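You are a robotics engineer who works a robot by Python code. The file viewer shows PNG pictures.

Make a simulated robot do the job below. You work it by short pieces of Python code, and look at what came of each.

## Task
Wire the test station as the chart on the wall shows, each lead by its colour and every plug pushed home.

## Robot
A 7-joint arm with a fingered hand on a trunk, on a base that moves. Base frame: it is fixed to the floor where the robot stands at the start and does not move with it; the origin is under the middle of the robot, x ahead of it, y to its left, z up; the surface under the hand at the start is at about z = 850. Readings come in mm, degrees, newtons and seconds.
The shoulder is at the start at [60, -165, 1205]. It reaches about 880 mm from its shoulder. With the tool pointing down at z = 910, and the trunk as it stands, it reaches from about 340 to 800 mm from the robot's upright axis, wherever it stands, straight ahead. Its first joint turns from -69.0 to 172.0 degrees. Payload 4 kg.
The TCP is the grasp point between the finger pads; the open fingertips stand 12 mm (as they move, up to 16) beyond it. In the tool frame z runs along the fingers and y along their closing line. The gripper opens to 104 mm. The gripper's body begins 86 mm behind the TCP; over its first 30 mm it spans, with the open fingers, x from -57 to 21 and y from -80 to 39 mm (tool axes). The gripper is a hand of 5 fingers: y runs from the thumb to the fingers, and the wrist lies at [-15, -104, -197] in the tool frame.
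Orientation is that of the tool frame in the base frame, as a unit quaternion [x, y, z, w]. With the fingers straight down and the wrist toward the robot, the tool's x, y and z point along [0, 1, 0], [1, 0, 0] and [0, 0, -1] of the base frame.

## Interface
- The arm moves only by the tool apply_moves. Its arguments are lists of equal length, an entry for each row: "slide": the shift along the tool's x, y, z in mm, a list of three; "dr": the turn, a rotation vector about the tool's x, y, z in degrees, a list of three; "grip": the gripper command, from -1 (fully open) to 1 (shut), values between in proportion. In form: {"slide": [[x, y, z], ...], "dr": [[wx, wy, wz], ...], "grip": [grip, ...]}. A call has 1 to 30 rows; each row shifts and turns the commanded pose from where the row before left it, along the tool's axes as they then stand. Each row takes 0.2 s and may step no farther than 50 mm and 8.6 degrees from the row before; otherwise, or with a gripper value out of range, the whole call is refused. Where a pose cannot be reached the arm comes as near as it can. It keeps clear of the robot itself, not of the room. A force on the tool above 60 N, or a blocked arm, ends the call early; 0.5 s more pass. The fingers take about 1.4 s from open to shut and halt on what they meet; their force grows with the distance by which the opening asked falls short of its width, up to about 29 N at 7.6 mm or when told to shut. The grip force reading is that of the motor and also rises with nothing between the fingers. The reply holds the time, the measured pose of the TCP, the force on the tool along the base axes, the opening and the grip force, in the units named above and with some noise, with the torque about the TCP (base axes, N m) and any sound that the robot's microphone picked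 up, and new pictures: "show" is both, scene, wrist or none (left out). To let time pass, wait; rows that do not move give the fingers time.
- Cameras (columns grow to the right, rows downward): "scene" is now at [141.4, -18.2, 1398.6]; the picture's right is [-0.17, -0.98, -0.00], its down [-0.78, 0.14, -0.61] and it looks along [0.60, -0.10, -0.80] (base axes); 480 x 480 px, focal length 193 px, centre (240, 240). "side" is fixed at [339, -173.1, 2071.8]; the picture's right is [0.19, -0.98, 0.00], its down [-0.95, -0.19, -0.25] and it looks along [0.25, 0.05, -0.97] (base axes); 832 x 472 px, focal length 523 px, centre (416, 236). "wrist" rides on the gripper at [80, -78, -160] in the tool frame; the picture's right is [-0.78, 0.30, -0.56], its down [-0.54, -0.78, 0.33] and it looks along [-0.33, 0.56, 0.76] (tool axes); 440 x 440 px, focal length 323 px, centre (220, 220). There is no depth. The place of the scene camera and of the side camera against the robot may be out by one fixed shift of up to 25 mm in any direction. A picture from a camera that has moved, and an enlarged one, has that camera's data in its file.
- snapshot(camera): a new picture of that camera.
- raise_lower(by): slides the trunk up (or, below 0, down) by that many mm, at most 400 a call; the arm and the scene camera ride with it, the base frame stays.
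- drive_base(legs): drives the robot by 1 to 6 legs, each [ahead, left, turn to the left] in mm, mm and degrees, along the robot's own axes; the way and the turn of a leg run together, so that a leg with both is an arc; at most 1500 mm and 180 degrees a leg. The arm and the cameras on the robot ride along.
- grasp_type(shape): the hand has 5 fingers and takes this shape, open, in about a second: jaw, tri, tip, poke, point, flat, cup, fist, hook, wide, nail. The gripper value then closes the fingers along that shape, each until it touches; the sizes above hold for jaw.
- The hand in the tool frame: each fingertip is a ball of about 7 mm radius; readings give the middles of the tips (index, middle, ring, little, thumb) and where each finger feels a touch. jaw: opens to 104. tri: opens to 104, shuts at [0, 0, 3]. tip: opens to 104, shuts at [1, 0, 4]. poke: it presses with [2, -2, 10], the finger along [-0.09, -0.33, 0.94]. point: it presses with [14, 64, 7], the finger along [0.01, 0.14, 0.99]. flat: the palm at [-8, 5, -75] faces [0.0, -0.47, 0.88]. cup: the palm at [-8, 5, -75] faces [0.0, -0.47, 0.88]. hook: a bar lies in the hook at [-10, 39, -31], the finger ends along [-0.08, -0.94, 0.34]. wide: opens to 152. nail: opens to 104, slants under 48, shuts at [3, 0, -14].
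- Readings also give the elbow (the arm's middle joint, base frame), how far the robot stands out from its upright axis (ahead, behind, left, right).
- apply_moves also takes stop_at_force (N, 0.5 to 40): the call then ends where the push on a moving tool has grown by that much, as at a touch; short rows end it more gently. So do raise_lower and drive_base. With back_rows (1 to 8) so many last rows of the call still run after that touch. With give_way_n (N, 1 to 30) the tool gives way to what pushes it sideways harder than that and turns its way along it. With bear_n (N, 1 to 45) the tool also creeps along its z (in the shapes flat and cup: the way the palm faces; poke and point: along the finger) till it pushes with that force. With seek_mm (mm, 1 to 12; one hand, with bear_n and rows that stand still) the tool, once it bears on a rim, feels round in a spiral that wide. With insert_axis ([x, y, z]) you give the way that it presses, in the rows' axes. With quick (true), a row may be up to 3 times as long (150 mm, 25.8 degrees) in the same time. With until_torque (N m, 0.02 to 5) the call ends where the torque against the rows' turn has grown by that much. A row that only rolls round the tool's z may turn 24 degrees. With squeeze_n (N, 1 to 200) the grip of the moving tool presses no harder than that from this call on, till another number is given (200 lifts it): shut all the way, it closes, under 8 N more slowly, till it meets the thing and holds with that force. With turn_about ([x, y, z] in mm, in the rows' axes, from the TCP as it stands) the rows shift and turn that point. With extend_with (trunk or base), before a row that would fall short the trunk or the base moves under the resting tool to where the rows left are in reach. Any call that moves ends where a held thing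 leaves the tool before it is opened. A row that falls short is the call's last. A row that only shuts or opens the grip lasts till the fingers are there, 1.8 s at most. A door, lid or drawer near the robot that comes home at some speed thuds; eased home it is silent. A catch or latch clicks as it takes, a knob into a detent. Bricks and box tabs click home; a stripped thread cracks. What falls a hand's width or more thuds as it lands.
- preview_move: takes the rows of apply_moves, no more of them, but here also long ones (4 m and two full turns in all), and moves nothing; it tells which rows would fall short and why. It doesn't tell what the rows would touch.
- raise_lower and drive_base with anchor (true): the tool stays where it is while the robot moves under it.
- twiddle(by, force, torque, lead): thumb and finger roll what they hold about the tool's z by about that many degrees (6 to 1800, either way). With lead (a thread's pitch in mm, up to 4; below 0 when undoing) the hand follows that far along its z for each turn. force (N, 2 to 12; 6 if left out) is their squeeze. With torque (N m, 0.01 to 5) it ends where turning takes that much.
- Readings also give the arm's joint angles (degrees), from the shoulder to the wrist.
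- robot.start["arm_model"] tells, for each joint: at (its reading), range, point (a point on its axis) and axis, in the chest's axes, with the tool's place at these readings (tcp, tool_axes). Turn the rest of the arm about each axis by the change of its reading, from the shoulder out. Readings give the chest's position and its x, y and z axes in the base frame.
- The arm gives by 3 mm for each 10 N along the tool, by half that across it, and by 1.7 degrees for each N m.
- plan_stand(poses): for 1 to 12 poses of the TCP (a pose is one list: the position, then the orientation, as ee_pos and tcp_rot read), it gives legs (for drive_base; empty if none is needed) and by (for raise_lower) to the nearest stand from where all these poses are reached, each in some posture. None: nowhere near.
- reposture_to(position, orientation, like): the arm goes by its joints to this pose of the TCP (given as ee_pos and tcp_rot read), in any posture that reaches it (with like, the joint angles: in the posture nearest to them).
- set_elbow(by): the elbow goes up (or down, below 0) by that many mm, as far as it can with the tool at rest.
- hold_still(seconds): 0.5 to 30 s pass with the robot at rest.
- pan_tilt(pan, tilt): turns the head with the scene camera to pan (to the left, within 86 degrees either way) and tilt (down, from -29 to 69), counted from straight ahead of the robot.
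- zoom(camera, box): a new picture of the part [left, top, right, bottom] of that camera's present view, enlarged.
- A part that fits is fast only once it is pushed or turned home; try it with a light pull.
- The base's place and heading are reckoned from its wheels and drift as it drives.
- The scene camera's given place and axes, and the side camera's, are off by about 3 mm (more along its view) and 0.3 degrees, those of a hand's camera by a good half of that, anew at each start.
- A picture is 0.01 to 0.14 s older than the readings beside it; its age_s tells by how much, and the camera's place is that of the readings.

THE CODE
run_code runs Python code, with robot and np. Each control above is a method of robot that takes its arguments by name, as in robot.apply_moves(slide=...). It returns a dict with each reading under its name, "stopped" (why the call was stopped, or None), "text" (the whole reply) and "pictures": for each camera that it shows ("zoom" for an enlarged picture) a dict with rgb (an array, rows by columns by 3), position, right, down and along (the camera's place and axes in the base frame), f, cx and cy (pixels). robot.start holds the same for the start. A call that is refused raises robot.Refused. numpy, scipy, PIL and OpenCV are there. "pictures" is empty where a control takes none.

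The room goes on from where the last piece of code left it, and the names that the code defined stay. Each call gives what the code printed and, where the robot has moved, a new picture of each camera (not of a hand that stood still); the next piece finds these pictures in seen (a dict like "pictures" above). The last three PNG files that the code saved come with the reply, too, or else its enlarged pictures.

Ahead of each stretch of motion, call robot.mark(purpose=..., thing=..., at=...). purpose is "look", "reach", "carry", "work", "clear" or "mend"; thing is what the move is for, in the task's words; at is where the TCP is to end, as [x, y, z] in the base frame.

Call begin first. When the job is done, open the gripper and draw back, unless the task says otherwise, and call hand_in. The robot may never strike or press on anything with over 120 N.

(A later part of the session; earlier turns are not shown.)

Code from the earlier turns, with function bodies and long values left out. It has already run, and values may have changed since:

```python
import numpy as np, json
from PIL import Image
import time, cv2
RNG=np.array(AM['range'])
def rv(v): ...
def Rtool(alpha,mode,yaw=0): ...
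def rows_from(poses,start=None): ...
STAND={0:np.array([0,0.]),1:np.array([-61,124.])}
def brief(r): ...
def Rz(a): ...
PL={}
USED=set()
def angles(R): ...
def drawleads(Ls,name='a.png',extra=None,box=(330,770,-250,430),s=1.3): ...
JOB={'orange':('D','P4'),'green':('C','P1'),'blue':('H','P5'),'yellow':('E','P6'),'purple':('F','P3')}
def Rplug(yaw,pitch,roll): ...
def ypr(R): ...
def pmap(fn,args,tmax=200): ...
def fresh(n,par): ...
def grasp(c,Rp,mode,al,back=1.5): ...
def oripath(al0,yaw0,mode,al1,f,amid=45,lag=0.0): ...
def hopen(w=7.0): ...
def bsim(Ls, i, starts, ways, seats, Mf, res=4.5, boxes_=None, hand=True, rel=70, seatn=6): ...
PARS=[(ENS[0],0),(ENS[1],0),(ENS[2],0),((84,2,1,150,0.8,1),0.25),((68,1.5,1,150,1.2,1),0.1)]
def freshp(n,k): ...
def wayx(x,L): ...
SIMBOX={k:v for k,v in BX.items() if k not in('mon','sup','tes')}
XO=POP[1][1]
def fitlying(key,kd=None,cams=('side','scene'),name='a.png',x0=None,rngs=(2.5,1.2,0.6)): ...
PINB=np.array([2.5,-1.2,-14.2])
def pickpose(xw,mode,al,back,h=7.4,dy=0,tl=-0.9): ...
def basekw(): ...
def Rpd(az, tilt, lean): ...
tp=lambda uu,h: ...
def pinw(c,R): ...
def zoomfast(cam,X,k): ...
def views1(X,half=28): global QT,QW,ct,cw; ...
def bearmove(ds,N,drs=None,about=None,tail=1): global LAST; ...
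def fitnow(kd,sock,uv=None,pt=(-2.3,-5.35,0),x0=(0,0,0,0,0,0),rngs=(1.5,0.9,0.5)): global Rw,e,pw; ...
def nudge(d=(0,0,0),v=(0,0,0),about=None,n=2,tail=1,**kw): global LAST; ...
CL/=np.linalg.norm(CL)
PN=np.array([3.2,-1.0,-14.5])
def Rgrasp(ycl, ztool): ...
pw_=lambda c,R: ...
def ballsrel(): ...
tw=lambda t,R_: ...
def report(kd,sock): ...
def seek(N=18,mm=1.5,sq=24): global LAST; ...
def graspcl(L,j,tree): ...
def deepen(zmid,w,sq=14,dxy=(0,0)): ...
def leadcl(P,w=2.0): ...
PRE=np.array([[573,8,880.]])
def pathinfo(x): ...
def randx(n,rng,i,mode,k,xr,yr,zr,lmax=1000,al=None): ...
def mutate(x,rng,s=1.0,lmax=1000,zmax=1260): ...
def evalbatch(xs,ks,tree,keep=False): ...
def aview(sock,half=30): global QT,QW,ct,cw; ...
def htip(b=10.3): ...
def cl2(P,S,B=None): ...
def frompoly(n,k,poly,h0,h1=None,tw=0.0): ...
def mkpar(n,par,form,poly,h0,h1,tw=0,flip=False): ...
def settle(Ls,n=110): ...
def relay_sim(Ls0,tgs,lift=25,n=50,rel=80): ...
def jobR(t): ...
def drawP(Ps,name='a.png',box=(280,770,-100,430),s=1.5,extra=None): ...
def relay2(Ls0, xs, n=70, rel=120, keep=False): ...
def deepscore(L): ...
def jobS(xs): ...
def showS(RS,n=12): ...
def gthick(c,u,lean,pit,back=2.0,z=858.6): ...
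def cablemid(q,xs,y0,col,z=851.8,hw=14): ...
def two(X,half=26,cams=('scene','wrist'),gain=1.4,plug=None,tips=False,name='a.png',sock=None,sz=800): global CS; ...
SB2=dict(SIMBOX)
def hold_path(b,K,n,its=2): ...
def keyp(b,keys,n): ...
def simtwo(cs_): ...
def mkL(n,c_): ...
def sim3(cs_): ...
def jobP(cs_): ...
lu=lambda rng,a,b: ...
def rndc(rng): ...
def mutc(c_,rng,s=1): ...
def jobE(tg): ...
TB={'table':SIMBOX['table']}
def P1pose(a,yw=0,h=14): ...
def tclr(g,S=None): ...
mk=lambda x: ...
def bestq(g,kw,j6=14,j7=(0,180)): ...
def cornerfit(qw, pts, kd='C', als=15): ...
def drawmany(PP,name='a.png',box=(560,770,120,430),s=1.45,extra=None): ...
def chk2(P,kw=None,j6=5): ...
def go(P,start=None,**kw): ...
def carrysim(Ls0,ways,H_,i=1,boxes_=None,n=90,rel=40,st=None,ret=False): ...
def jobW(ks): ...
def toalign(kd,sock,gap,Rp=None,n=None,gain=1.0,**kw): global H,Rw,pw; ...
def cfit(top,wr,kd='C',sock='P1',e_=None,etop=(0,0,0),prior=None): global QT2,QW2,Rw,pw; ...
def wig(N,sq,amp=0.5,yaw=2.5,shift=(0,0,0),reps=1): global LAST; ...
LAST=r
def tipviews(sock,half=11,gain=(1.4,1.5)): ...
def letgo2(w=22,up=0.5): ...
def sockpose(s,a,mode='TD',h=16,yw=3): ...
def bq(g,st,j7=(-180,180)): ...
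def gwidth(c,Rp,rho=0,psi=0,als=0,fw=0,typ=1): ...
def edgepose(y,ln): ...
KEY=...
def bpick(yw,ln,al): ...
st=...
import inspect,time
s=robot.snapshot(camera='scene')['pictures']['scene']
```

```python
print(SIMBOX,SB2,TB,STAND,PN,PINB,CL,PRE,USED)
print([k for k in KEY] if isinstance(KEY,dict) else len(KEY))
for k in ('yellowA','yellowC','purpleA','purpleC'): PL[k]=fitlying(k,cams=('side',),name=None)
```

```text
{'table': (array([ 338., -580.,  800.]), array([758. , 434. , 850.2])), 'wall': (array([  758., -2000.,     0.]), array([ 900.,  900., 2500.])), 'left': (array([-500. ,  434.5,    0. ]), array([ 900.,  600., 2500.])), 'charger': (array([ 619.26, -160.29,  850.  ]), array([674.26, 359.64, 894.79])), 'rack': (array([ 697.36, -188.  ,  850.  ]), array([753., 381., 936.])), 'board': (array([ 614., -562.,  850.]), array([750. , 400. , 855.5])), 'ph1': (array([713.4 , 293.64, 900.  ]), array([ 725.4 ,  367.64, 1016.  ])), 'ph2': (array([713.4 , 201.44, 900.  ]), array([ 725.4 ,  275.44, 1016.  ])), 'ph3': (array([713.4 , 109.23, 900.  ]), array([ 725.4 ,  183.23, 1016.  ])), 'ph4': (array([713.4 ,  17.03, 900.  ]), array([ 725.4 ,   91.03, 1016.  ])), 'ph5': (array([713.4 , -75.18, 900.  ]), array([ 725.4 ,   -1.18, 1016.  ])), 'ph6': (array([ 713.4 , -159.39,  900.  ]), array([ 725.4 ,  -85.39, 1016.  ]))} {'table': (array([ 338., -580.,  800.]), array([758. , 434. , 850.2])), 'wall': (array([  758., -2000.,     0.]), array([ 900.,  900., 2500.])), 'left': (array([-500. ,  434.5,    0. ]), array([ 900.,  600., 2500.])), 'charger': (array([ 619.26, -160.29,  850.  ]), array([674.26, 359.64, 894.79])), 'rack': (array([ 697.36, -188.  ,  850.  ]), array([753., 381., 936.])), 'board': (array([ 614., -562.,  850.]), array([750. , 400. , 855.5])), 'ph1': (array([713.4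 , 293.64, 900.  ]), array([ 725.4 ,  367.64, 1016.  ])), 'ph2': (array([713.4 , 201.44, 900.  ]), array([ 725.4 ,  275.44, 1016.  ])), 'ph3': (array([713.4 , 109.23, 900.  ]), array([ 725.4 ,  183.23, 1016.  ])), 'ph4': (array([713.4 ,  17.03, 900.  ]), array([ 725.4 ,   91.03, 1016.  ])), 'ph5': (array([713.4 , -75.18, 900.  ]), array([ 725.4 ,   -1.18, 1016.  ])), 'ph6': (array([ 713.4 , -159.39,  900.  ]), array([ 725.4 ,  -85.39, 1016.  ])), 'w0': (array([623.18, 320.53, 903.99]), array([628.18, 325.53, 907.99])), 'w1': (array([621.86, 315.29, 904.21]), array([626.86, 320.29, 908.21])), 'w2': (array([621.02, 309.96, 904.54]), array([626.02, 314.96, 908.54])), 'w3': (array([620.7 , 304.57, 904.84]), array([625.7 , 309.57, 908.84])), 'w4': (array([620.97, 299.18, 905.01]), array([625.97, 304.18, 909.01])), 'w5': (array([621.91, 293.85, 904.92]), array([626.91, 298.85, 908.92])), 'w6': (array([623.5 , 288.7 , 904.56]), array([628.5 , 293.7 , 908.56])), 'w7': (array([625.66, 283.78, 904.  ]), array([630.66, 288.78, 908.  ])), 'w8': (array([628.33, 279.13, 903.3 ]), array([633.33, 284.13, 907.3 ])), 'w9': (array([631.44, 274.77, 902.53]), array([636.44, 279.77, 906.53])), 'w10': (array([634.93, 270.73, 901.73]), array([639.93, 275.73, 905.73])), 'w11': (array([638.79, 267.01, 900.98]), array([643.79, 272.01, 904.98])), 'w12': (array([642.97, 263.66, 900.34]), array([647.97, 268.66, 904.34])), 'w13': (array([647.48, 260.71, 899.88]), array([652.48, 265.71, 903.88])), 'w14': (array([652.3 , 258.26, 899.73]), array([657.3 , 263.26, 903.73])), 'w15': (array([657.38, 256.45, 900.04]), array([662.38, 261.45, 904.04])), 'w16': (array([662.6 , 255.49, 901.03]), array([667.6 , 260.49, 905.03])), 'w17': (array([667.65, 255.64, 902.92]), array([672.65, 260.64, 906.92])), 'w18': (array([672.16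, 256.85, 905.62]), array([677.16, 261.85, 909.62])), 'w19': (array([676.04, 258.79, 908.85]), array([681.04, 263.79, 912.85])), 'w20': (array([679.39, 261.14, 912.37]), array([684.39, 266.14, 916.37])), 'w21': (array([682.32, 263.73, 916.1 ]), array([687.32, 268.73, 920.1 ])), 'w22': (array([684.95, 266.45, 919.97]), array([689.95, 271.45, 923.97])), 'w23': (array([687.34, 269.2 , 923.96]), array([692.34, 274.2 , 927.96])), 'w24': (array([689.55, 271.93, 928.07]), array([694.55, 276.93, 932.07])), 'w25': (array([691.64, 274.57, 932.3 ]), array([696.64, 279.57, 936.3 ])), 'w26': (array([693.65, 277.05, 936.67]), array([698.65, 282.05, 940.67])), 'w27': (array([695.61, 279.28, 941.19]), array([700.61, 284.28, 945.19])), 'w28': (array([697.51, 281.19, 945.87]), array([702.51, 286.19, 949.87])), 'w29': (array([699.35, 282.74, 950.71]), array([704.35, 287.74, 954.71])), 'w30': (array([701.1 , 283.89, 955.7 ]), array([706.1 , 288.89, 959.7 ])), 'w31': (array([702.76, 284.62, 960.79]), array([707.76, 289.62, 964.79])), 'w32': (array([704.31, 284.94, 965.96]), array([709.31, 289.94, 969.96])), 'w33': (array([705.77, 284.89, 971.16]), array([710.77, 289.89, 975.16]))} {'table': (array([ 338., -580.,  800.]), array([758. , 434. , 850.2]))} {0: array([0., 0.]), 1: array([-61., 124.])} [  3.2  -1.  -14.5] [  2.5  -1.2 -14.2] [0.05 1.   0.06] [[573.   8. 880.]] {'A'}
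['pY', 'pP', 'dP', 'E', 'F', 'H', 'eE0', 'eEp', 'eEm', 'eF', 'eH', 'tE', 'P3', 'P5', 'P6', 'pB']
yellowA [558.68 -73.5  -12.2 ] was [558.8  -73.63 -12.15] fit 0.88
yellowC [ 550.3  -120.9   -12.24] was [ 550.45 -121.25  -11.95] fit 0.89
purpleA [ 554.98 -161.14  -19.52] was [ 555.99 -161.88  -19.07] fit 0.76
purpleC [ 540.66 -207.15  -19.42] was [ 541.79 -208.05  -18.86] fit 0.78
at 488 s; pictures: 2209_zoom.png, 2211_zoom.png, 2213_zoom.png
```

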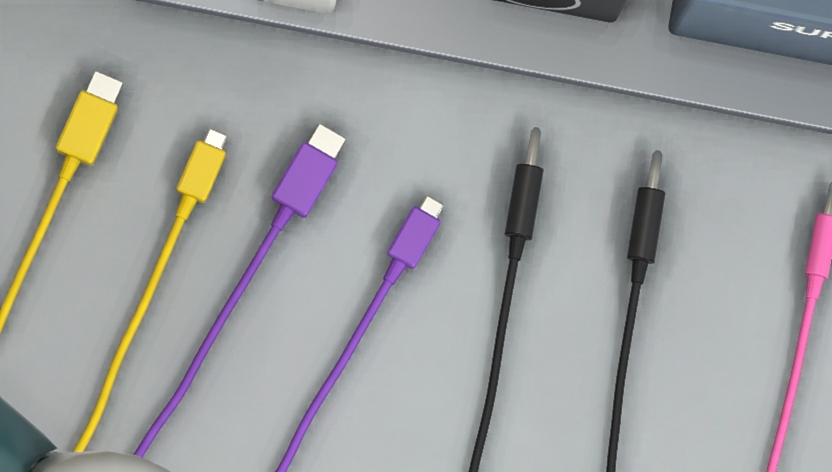

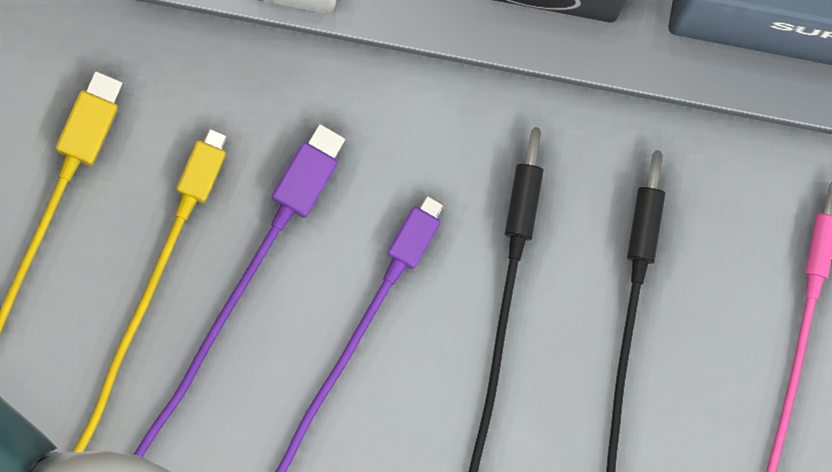

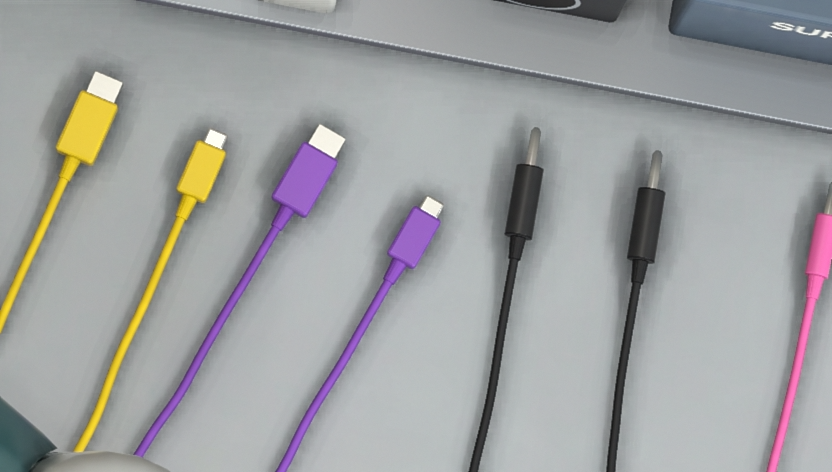

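```python
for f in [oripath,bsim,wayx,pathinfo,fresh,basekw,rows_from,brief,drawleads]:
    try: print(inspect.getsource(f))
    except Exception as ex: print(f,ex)
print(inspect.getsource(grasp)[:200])
print({k:(np.round(v[0]),np.round(angles(v[1]))) for k,v in KEY.items()})
print(JOB); print([ (k,v) for k,v in LAST.items() if k not in('text','pictures')])
```

```text
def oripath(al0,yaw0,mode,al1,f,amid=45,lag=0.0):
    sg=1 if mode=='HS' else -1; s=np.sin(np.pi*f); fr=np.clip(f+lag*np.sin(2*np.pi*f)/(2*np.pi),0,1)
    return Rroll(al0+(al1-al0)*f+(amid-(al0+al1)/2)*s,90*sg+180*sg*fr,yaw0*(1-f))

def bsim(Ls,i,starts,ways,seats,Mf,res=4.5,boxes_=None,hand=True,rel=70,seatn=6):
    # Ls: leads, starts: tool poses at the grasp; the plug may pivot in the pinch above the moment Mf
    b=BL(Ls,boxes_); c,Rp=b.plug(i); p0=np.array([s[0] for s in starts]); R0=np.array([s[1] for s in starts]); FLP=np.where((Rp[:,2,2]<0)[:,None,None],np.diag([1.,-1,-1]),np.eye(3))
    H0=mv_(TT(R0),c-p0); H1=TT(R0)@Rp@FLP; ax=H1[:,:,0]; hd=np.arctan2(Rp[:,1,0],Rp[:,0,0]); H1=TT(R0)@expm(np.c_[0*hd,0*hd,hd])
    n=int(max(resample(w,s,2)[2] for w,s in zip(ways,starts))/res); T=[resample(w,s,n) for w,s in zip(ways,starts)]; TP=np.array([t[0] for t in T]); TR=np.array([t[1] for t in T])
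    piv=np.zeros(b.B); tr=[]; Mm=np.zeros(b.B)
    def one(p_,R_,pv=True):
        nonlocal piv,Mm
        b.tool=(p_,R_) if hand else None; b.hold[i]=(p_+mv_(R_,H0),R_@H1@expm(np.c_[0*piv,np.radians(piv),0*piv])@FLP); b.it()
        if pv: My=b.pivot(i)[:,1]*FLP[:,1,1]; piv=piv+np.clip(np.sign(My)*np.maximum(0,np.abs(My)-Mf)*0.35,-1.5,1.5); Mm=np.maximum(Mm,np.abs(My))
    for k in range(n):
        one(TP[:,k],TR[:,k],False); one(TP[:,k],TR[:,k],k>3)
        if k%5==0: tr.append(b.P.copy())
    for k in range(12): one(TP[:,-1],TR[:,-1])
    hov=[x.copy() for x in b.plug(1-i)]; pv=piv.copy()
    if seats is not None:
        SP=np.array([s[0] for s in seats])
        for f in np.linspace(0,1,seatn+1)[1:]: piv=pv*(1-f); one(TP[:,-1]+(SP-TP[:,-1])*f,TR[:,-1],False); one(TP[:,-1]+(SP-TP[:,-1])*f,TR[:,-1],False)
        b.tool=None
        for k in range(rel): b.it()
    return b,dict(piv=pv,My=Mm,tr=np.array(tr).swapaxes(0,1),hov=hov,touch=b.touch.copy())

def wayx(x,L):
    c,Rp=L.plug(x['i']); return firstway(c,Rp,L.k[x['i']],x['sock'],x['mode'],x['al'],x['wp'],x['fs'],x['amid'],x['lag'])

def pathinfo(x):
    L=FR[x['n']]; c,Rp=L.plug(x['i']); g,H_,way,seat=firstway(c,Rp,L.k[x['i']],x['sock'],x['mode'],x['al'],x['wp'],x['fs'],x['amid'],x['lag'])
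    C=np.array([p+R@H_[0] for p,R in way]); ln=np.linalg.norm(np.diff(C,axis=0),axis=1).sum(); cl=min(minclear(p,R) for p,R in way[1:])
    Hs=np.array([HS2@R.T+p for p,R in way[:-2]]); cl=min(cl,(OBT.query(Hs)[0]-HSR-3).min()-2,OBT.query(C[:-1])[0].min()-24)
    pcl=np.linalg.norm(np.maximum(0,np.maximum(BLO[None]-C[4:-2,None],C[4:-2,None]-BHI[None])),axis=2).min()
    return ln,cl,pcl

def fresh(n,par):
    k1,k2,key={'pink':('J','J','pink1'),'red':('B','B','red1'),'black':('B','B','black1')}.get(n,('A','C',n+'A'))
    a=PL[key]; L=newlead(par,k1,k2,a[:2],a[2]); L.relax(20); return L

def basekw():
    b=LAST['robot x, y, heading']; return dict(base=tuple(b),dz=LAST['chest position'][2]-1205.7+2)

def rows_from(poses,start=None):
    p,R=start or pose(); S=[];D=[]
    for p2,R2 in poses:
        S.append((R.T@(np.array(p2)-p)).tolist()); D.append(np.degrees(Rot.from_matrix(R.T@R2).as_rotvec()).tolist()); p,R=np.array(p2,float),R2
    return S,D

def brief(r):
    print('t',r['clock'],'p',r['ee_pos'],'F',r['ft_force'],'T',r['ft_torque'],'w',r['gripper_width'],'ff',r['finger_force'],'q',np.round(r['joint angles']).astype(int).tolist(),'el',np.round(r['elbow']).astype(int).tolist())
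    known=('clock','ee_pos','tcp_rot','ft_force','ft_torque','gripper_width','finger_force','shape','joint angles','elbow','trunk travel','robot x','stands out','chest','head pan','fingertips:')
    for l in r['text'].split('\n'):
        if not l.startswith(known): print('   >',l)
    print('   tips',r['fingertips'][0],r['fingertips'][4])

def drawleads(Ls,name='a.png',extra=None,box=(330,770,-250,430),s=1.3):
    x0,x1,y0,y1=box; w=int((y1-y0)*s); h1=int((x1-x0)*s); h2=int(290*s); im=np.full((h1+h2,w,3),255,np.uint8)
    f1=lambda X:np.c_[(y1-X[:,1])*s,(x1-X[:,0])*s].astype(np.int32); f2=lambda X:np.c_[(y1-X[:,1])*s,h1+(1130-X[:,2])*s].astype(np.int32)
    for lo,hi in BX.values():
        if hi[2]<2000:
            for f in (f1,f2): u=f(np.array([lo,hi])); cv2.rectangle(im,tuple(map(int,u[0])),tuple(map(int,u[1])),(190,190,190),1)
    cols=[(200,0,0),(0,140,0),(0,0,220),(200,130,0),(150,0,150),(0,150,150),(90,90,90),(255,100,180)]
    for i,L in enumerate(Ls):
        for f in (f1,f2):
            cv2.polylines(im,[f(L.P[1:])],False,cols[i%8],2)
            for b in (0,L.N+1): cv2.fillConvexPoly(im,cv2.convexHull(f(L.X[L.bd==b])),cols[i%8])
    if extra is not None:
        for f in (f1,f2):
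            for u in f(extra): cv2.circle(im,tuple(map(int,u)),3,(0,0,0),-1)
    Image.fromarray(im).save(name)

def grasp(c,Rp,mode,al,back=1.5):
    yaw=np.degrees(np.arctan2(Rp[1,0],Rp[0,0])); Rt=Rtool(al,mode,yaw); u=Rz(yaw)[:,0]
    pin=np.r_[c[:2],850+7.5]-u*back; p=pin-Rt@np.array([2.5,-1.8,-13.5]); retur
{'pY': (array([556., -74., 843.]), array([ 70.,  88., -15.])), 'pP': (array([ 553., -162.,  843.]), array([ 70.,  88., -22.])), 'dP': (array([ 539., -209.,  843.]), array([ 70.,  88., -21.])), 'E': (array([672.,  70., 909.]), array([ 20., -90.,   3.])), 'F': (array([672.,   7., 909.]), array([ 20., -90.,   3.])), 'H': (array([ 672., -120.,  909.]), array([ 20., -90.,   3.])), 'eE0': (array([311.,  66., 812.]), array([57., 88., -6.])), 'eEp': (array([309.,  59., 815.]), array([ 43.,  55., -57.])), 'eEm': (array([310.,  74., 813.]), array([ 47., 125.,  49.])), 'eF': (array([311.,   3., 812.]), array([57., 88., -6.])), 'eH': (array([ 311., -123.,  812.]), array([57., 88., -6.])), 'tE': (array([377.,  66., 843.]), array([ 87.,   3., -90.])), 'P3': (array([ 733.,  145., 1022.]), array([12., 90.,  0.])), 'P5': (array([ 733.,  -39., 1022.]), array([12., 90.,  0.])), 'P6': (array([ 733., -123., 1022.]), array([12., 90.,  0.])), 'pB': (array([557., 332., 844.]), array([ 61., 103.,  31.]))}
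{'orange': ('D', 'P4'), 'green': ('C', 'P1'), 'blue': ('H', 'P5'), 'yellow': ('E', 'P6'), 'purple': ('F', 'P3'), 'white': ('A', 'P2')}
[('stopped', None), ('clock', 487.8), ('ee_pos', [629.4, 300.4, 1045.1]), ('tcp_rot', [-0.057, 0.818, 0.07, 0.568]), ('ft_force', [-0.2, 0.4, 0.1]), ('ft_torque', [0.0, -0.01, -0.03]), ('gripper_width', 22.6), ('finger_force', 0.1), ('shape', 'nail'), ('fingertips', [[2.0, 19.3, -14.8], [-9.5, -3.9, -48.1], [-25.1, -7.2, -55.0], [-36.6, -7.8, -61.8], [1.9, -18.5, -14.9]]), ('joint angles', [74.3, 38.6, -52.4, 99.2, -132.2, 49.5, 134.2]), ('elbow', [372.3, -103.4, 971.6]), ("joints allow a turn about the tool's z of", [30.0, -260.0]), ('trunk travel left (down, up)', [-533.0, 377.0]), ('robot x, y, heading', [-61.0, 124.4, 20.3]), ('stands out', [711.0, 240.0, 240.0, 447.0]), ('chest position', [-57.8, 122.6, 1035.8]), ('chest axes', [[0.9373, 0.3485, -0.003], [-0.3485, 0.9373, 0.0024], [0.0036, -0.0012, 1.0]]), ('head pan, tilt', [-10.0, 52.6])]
at 488 s; pictures: none, as the robot has not moved
```

```python
SB3={k:v for k,v in SIMBOX.items() if k not in('left',)}
def simway(n,xs,ks=(0,1,2,3),rel=70):
    Ls=[];st=[];ws=[];se=[]
    for x in xs:
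        g,H_,way,seat=wayx(x,freshp(n,0))
        for k in ks: Ls.append(freshp(n,k)); st.append(g); ws.append(way); se.append(seat)
    b,o=bsim(Ls,xs[0]['i'],st,ws,se,60,boxes_=SB3,rel=rel); return b,o,ws
def mk(n,wp,fs,amid=45,lag=0): return dict(n=n,i=0,sock=JOB[n][0],mode='HS',al=70,amid=amid,lag=lag,wp=np.array(wp,float),fs=np.array(fs,float))
xs=[mk('yellow',[[550,-121,885],[470,-30,1060],[300,60,1225],[285,68,1120],[470,68,1075]],[0,0,0,0,.5]),
    mk('yellow',[[550,-121,885],[470,-30,1060],[310,60,1240],[290,68,1100],[470,68,1060]],[0,0,.3,.5,.8]),
    mk('yellow',[[550,-121,885],[420,0,1000],[270,60,1130],[330,68,1090],[500,68,1040]],[0,0,0,.2,.7])]
def jobS(x):
    b,o,ws=simway(x['n'],[x]); c,R=b.plug(1); return c,R,b.P,o['tr'],o['touch']
t0=time.time(); res=pmap(jobS,xs,150); print(time.time()-t0)
def side(res,name='a.png',s=0.75):
    o=[]
    for c,R,P,tr,tc in res:
        im=np.full((int(680*s)+int(450*s),int(600*s),3),255,np.uint8); f=lambda X:np.c_[(X[:,0]-170)*s,(1330-X[:,2])*s].astype(np.int32); f2=lambda X:np.c_[(X[:,0]-170)*s,680*s+(200-X[:,1])*s].astype(np.int32)
        for k_ in('table','charger','rack','ph4'):
            for F_ in (f,f2): u=F_(np.array(SB3[k_])); cv2.rectangle(im,tuple(map(int,u[0])),tuple(map(int,u[1])),(150,150,150),1)
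        for j,Q in enumerate(tr[0][::2]):
            col=tuple(int(v) for v in cv2.applyColorMap(np.uint8([[j*255*2//len(tr[0])]]),cv2.COLORMAP_JET)[0,0])
            for F_ in (f,f2): cv2.polylines(im,[F_(Q)],False,col,1)
        for Q in P:
            for F_ in (f,f2): cv2.polylines(im,[F_(Q)],False,(0,0,0),2)
        o.append(im); print([(c_.round().astype(int).tolist(),ypr(R_).astype(int).tolist()) for c_,R_ in zip(c,R)],tc.round())
    Image.fromarray(np.hstack(o)).save(name)
side(res)
```

```text
5.534443140029907
[([388, 1, 857], [-156, 4, 88]), ([330, 13, 852], [-155, -1, 20]), ([395, -13, 856], [-153, 1, 91]), ([389, 9, 857], [-151, 4, 74])] [ 83. 110.  75. 105.]
[([389, 27, 857], [-161, 4, 92]), ([418, 53, 857], [-162, 5, 92]), ([399, 15, 856], [-156, 1, 92]), ([384, 37, 857], [-157, 4, 74])] [103.  70. 104.  98.]
[([426, -51, 856], [-143, 2, 90]), ([438, 1, 857], [-149, 5, 95]), ([435, -62, 856], [-139, 1, 90]), ([441, -33, 857], [-138, 4, 92])] [87. 66. 87. 87.]
at 488 s; pictures: a.png
```

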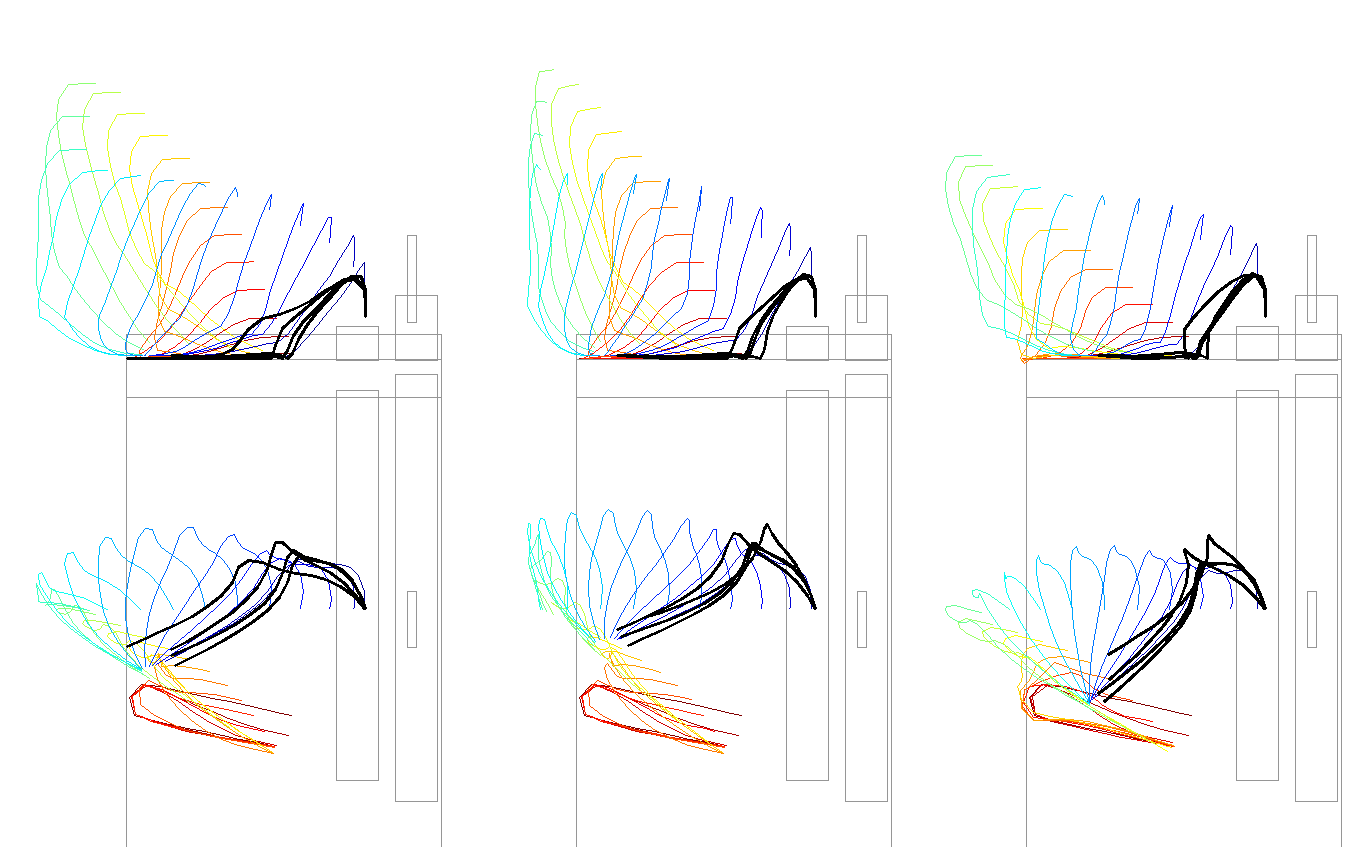

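```python
xs=[mk('yellow',[[550,-121,885],[450,-20,1100],[350,60,1305],[335,68,1150],[480,68,1075]],[0,0,0,0,.5]),
    mk('yellow',[[550,-121,885],[450,-20,1100],[350,50,1305],[320,30,1150],[480,20,1075]],[0,0,0,0.15,.7]),
    mk('yellow',[[550,-121,885],[450,-20,1100],[330,40,1305],[290,20,1120],[480,40,1050]],[0,0,0.2,.5,.9]),
    mk('yellow',[[550,-121,885],[450,-20,1100],[350,60,1305],[335,68,1120],[520,68,1020]],[0,0,0,0,.2])]
t0=time.time(); res=pmap(jobS,xs,150); print(time.time()-t0); side(res)
def mkc(n,wp,fs,amid=45,lag=0,al=70): return dict(n=n,i=1,sock=JOB[n][1],mode='HS',al=al,amid=amid,lag=lag,wp=np.array(wp,float),fs=np.array(fs,float))
xs=[mkc('yellow',[[559,-74,885],[600,-110,1000]],[0,.4]),mkc('yellow',[[559,-74,885],[620,-60,1080]],[0,.2]),mkc('yellow',[[559,-74,885],[600,-200,1050]],[0,.6]),mkc('yellow',[[559,-74,885],[540,-130,1120]],[0,.8])]
def jobS0(x):
    b,o,ws=simway(x['n'],[x]); c,R=b.plug(0); return c,R,b.P,o['tr'],o['touch']
res2=pmap(jobS0,xs,150); side(res2,'b.png')
```

```text
5.261654376983643
[([302, 104, 783], [176, -66, 156]), ([293, 110, 808], [172, -42, 135]), ([313, 101, 777], [178, -77, 160]), ([296, 110, 788], [173, -58, 162])] [124. 120. 126. 123.]
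[([303, 75, 783], [179, -66, 150]), ([292, 80, 810], [175, -41, 130]), ([316, 71, 767], [179, -81, 166]), ([296, 81, 788], [176, -58, 154])] [146. 143. 147. 143.]
[([303, 89, 782], [178, -67, 153]), ([292, 98, 809], [174, -42, 132]), ([316, 86, 767], [177, -81, 169]), ([295, 98, 779], [173, -63, 169])] [169. 166. 167. 166.]
[([302, 97, 784], [176, -66, 153]), ([287, 102, 798], [171, -47, 147]), ([316, 92, 767], [177, -81, 172]), ([296, 102, 789], [173, -58, 159])] [107. 100. 108.  99.]
[([602, -49, 854], [-85, -1, 0]), ([600, -63, 859], [-102, -1, 122]), ([583, -40, 854], [-99, -1, 177]), ([586, -59, 855], [-114, -7, 177])] [73. 71. 73. 69.]
[([590, -66, 854], [-92, 0, -1]), ([589, -78, 856], [-91, -1, -15]), ([582, -49, 854], [-108, 0, 178]), ([598, -68, 854], [-89, -2, -2])] [38. 36. 48. 30.]
[([577, -57, 858], [92, -1, -94]), ([584, -36, 859], [93, -1, -116]), ([568, -53, 858], [89, 0, -93]), ([576, -68, 854], [101, -1, -178])] [92. 91. 89. 91.]
[([599, -46, 854], [-89, -1, -1]), ([607, -50, 860], [-87, -4, -2]), ([573, -62, 854], [49, 0, -179]), ([604, -61, 857], [-94, -14, -2])] [114. 114. 111.  92.]
at 488 s; pictures: a.png, b.png
```

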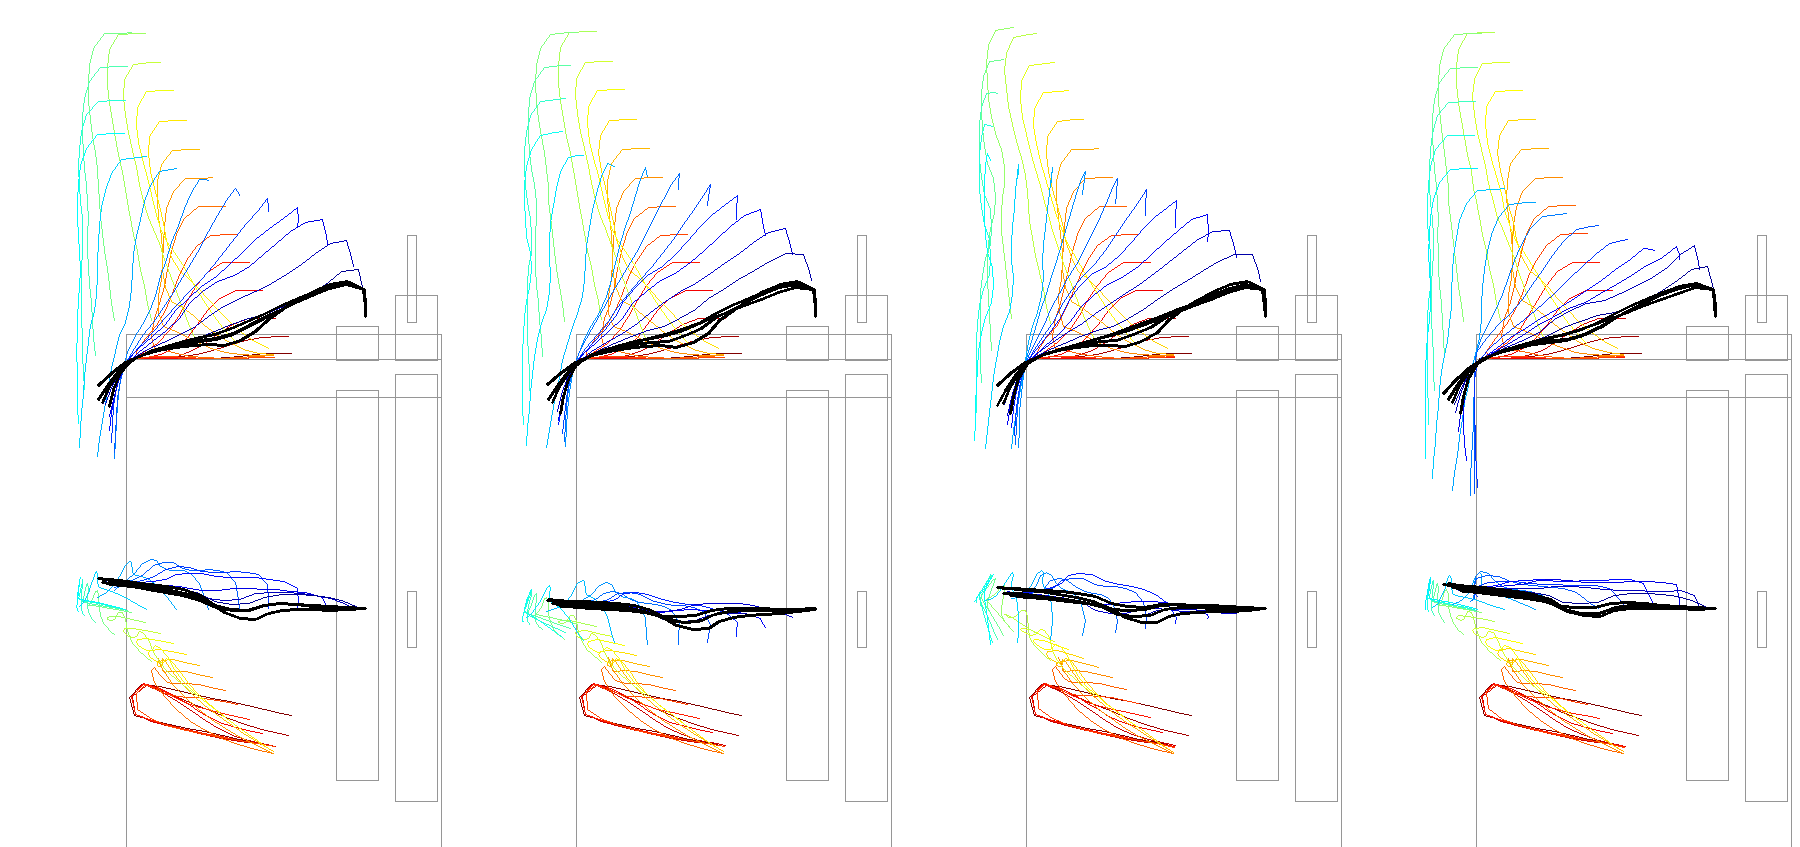

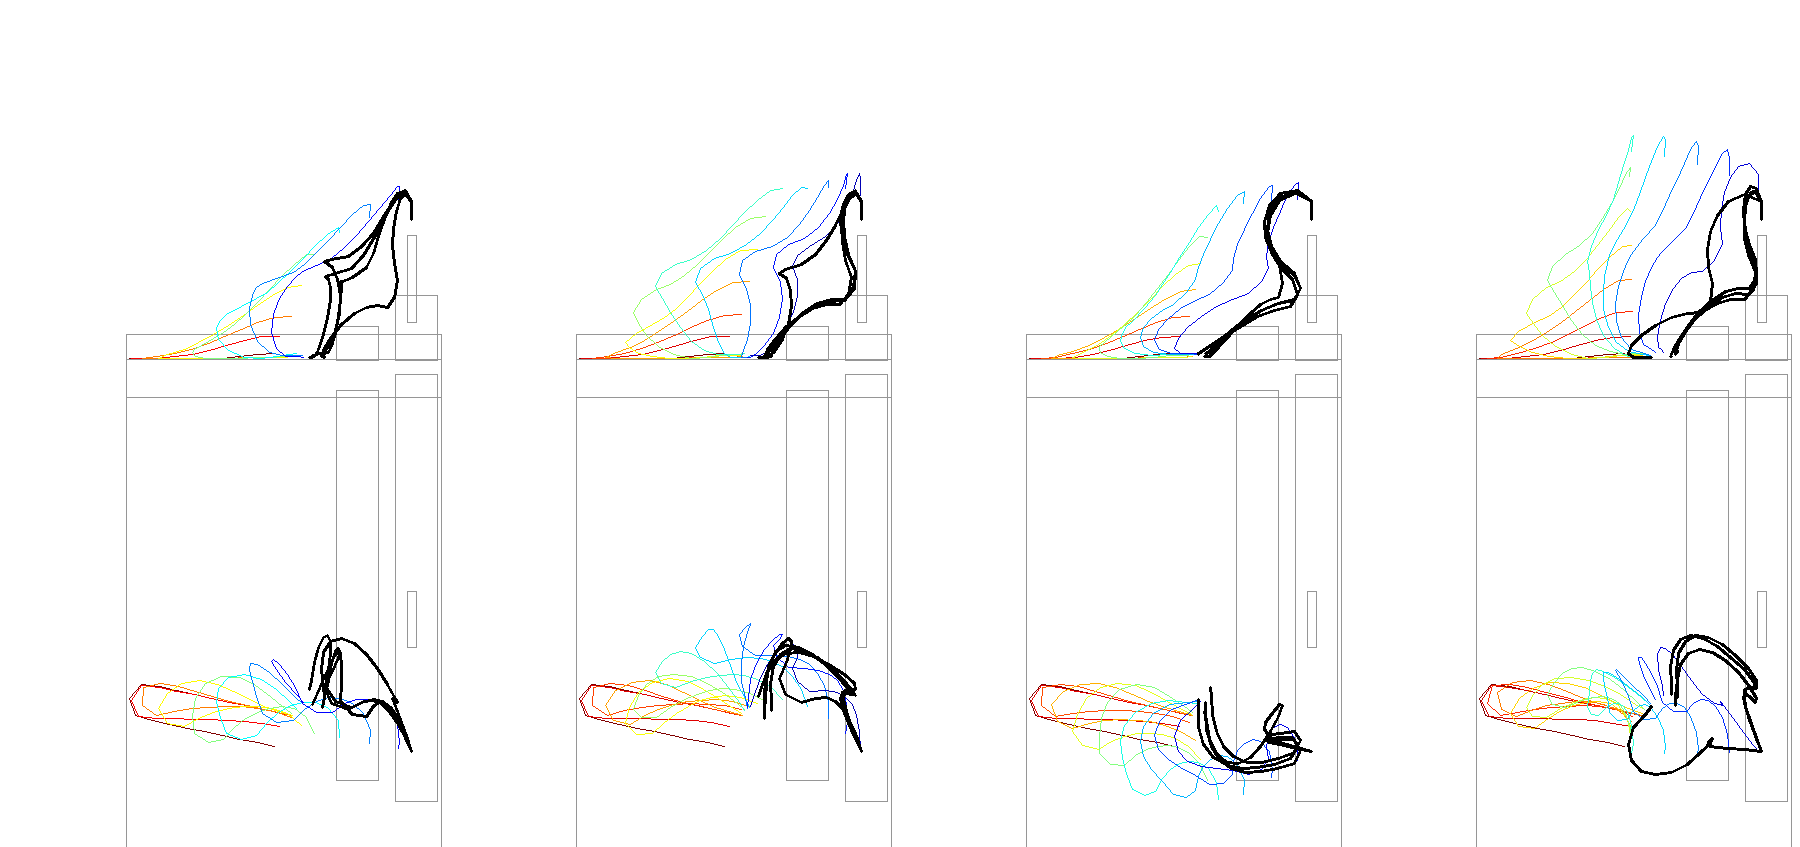

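```python
XY=mk('yellow',[[550,-121,885],[450,-20,1100],[350,50,1305],[325,40,1150],[480,30,1075]],[0,0,0,0.05,.55])
g,H_,way,seat=wayx(XY,freshp('yellow',0))
def hang(y,roll,pit=-65,z=787,x=302,als=12): return gwidth(np.array([x,y,z*1.]),Rplug(-180,pit,roll),0,0,als,0,typ=-1)
K2=dict(pY=KEY['pY'],pP=KEY['pP'],pB=KEY['pB'],E=KEY['E'],F=KEY['F'],H=KEY['H'],h0=hang(80,0),hp=hang(80,30),hm=hang(80,-30),hF=hang(10,0),hH=hang(-110,0),P3=KEY['P3'],P5=KEY['P5'],P6=KEY['P6'])
print([np.round(angles(K2[k][1])) for k in('h0','hp','hm')])
print(list(K2))
for st in [(-61,124,20,-165),(-61,124,20,-60),(-140,60,20,-100),(-155,90,20,-100),(-155,90,20,-160),(-200,90,20,-130),(-200,130,20,-130),(-160,160,10,-130),(-200,160,0,-130),(-180,40,30,-130),(-140,0,30,-130)]:
    m=[int(bq(x,st)[0]) for x in way[::3]]
    print(st,[int(bq(v,st)[0]) for v in K2.values()],'way',m)
```

```text
[array([37., 90., -4.]), array([ 32.,  76., -40.]), array([ 34., 105.,  32.])]
['pY', 'pP', 'pB', 'E', 'F', 'H', 'h0', 'hp', 'hm', 'hF', 'hH', 'P3', 'P5', 'P6']
(-61, 124, 20, -165) [13, 20, 26, 42, 44, 55, 6, 7, -99, -99, -99, 19, 12, 15] way [15, 21, 15, 9, 3, -1, -10, -17, -11, -3, 3, 18, 36, 35, 38]
(-61, 124, 20, -60) [19, 19, 27, 48, 50, 60, 3, 5, -3, 0, -5, 18, 8, 8] way [19, 17, 19, 14, 9, 3, -1, -5, -1, 7, 12, 26, 29, 33, 38]
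(-140, 60, 20, -100) [19, 20, 13, 52, 65, 69, 8, 4, 7, 4, 0, 22, 15, 11] way [19, 18, 13, 10, 7, 4, -3, -9, -2, 7, 11, 25, 46, 52, 39]
(-155, 90, 20, -100) [21, 21, 20, 69, 70, 61, 7, 4, 5, 4, 2, 21, 14, 11] way [21, 19, 15, 9, 6, 4, 0, -6, 0, 7, 10, 26, 45, 56, 52]
(-155, 90, 20, -160) [18, 17, 21, 66, 67, 64, 8, 4, 3, 4, 0, 24, 16, 13] way [17, 16, 12, 7, 5, 0, -7, -13, -6, 3, 7, 22, 42, 58, 56]
(-200, 90, 20, -130) [22, 23, -99, 58, 57, 46, 8, 3, 8, 5, 4, -99, 18, 16] way [21, 20, 15, 11, 7, 3, -2, -8, -1, 4, 8, 24, 45, 69, 64]
(-200, 130, 20, -130) [23, 24, 23, 58, 55, 39, 7, 4, 2, 5, 3, -99, 17, 15] way [22, 22, 16, 10, 6, 2, -1, -5, 0, 3, 6, 23, 43, 70, 64]
(-160, 160, 10, -130) [24, 23, 19, 63, 60, 44, 7, 4, 0, 4, 2, 20, 17, 14] way [23, 22, 18, 13, 10, 6, 0, -4, 1, 7, 11, 25, 45, 65, 69]
(-200, 160, 0, -130) [28, 22, -99, 32, 26, -99, 11, 5, 5, 10, 8, -99, -99, -99] way [27, 27, 21, 17, 14, 9, 1, -3, 2, 11, 13, 27, 46, 52, 41]
(-180, 40, 30, -130) [18, 17, 21, 64, 69, 65, 7, 3, 9, 5, 0, -99, 15, 12] way [18, 16, 15, 9, 3, -1, -6, -12, -4, 1, 6, 20, 42, 58, 47]
(-140, 0, 30, -130) [15, 14, 15, 36, 51, 61, 9, 4, 7, 7, 0, 23, 16, 12] way [14, 12, 13, 7, 3, 0, -10, -16, -8, 3, 7, 22, 41, 49, 29]
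at 488 s; pictures: none, as the robot has not moved
```

```python
print(RNG.round().tolist())
st=(-155,90,20,-130)
for x in way[::3]: print(x[0].round(),np.round(angles(x[1])),bq(x,st))
for k in('h0','hp','hm','hH','P6','P5','P3'): print(k,bq(K2[k],st))
for al in (70,50,35,20,0):
    for yw in (0,25,-25):
        R_=Rtool(al,'HS',yw); print(al,yw,bq((np.array([350,50,1305])-R_@PN,R_),st))
for als in (12,0,-10,25):
    for dz in (-60,-130,-220,-300): print(als,dz,[int(bq(hang(y,r_,als=als),(-155,90,20,dz))[0]) for y in (80,-110) for r_ in (-30,0,30)],bq(hang(80,0,als=als),(-155,90,20,dz)))
```

```text
[[-66.0, 170.0], [-23.0, 147.0], [-147.0, 147.0], [2.0, 144.0], [-164.0, 164.0], [-115.0, 115.0], [-172.0, 172.0]]
[559. -76. 867.] [ 70.  90. -12.] (np.float64(19.515224760787078), [107, 42, -126, 75, -104, 95, -22], [272, -160, 1144])
[ 542. -120.  888.] [ 70.  90. -12.] (np.float64(17.88755573693254), [112, 50, -127, 81, -107, 97, -24], [251, -203, 1153])
[514. -93. 946.] [ 70.  90. -12.] (np.float64(13.871936646819393), [123, 47, -133, 87, -99, 101, -21], [238, -197, 1199])
[ 481.  -53. 1023.] [ 70.  90. -12.] (np.float64(9.417314992387844), [136, 40, -138, 91, -88, 105, -20], [216, -173, 1259])
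[ 447.  -19. 1096.] [ 70.  90. -12.] (np.float64(6.134820588879904), [145, 33, -139, 90, -78, 109, -21], [187, -147, 1307])
[ 412.   10. 1179.] [ 70.  90. -12.] (np.float64(2.3033119718064654), [155, 23, -145, 84, -66, 111, -27], [138, -108, 1359])
[ 376.   37. 1259.] [ 70.  90. -12.] (np.float64(-4.1615620524808605), [160, 16, -143, 75, -62, 119, -34], [106, -77, 1382])
[ 350.   48. 1295.] [ 70.  90. -12.] (np.float64(-10.102971399591354), [161, 14, -139, 71, -62, 125, -36], [96, -70, 1387])
[ 334.   44. 1229.] [ 69.  92. -12.] (np.float64(-3.2782848286269086), [164, 18, -141, 87, -56, 118, -21], [91, -96, 1386])
[ 326.   39. 1141.] [ 68.  99. -12.] (np.float64(5.515186457385312), [161, 23, -141, 102, -54, 109, -3], [112, -116, 1372])
[ 376.   34. 1104.] [ 59. 131.  -9.] (np.float64(9.228859501750549), [150, 30, -137, 95, -56, 106, 26], [165, -138, 1331])
[ 468.   32. 1076.] [ 45. 180.  -6.] (np.float64(23.27533591603708), [135, 45, -121, 88, -67, 92, 61], [210, -197, 1248])
[ 545.   39. 1040.] [  35. -144.   -4.] (np.float64(43.51847148253083), [118, 57, -103, 89, -82, 70, 82], [224, -239, 1167])
[623.  57. 999.] [  25. -109.   -1.] (np.float64(57.00137670270237), [72, 57, -56, 87, -107, 51, 98], [236, -236, 1027])
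[666.  70. 947.] [ 20. -91.  -0.] (np.float64(53.76415139388567), [75, 57, -76, 81, -110, 17, 115], [237, -236, 1031])
h0 (np.float64(7.20864338491981), [99, 11, -140, 120, -108, 105, 67], [290, 24, 1117])
hp (np.float64(4.778675875875649), [96, 2, -142, 97, -80, 110, 65], [278, 74, 1099])
hm (np.float64(6.678261810471554), [90, 36, -136, 137, -156, 107, 47], [290, -124, 1064])
hH (np.float64(0.2482275342353546), [93, 57, -144, 137, -151, 115, 47], [237, -241, 1071])
P6 (np.float64(13.451884975622363), [109, 43, -133, 65, -151, 68, 10], [269, -165, 1149])
P5 (np.float64(16.3947941092097), [106, 33, -129, 61, -148, 74, 10], [286, -111, 1144])
P3 (np.float64(22.877360429164867), [95, 5, -123, 29, -141, 76, 1], [283, 60, 1097])
70 0 (np.float64(-2.165645947553685), [166, 17, -140, 77, -63, 117, -44], [79, -91, 1391])
70 25 (np.float64(3.5082863277954175), [165, 30, -127, 87, -74, 111, -58], [94, -159, 1367])
70 -25 (np.float64(-16.72504884992236), [157, 12, -140, 64, -59, 132, -26], [115, -50, 1379])
50 0 (np.float64(1.7789601872690355), [167, 24, -131, 93, -77, 113, -25], [79, -131, 1383])
50 25 (np.float64(6.279932645658278), [-15, 141, 62, 103, -86, 107, -41], [102, -206, 1339])
50 -25 (np.float64(-11.70554314428091), [160, 14, -135, 79, -70, 127, -11], [103, -67, 1384])
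35 0 (np.float64(2.0409167814799503), [168, 26, -129, 103, -86, 111, -11], [78, -147, 1378])
35 25 (np.float64(11.628497727482284), [-15, 135, 64, 113, -97, 103, -28], [106, -231, 1320])
35 -25 (np.float64(-10.869155991426794), [160, 16, -133, 89, -79, 126, 1], [103, -74, 1383])
20 0 (np.float64(2.8811621255251794), [167, 28, -128, 113, -97, 111, 2], [84, -154, 1373])
20 25 (np.float64(15.063193043898991), [-15, 132, 63, 123, -108, 100, -15], [106, -247, 1307])
20 -25 (np.float64(-12.202185711123036), [159, 16, -132, 97, -89, 127, 12], [110, -76, 1380])
0 0 (np.float64(2.140354741796159), [168, 25, -135, 122, -110, 110, 22], [78, -140, 1380])
0 25 (np.float64(10.811001167377725), [-22, 128, 64, 133, -130, 103, 2], [131, -254, 1282])
0 -25 (np.float64(-16.716936125987786), [156, 17, -133, 105, -103, 132, 25], [126, -71, 1372])
12 -60 [3, 7, 4, -99, 3, 2] (np.float64(7.443991666191664), [87, 11, -140, 111, -117, 107, 66], [292, 19, 1112])
12 -130 [6, 7, 4, -14, 0, 0] (np.float64(7.20864338491981), [99, 11, -140, 120, -108, 105, 67], [290, 24, 1117])
12 -220 [-99, 9, 4, -99, -99, 1] (np.float64(9.715543824170538), [116, 11, -137, 128, -98, 103, 62], [267, 12, 1121])
12 -300 [-99, 12, 3, -99, -99, 0] (np.float64(12.054586326976903), [132, 12, -135, 131, -88, 101, 53], [223, -11, 1119])
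0 -60 [0, 3, 0, -14, -1, -1] (np.float64(3.0458026094312913), [84, 6, -144, 108, -119, 112, 77], [283, 46, 1093])
0 -130 [1, 3, 0, -12, -4, -3] (np.float64(3.0875976726239287), [96, 5, -144, 118, -110, 110, 79], [284, 54, 1097])
0 -220 [-99, 6, 1, -99, -99, -3] (np.float64(6.108388532837665), [113, 5, -141, 128, -101, 108, 76], [266, 47, 1103])
0 -300 [-99, 9, -1, -99, -99, -3] (np.float64(9.312365047349203), [129, 7, -138, 132, -92, 105, 68], [225, 25, 1107])
-10 -60 [-3, 0, -3, -15, -5, -3] (np.float64(-0.7850471708712519), [81, 2, -148, 104, -119, 116, 86], [273, 67, 1076])
-10 -130 [-3, 0, -2, -13, -9, -6] (np.float64(-0.6904796143163594), [93, 1, -148, 115, -110, 114, 88], [277, 78, 1079])
-10 -220 [-2, 2, -1, -99, -99, -8] (np.float64(2.4701812718159317), [110, 1, -145, 126, -101, 112, 86], [262, 75, 1086])
-10 -300 [-99, 6, -5, -99, -99, -6] (np.float64(6.10247676311846), [126, 2, -141, 132, -95, 108, 79], [226, 57, 1093])
25 -60 [11, 12, 8, -15, 9, 6] (np.float64(12.129644598332334), [89, 17, -135, 113, -113, 102, 53], [298, -13, 1127])
25 -130 [6, 11, 8, -8, 5, 4] (np.float64(11.677870248148338), [100, 18, -134, 120, -105, 103, 52], [296, -20, 1121])
25 -220 [-99, 13, 7, -99, -99, 5] (np.float64(13.009292302955146), [117, 19, -132, 127, -94, 102, 47], [272, -32, 1121])
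25 -300 [-99, 14, 6, -99, -99, 4] (np.float64(14.213383317866771), [132, 19, -131, 128, -83, 101, 38], [229, -51, 1114])
at 488 s; pictures: none, as the robot has not moved
```

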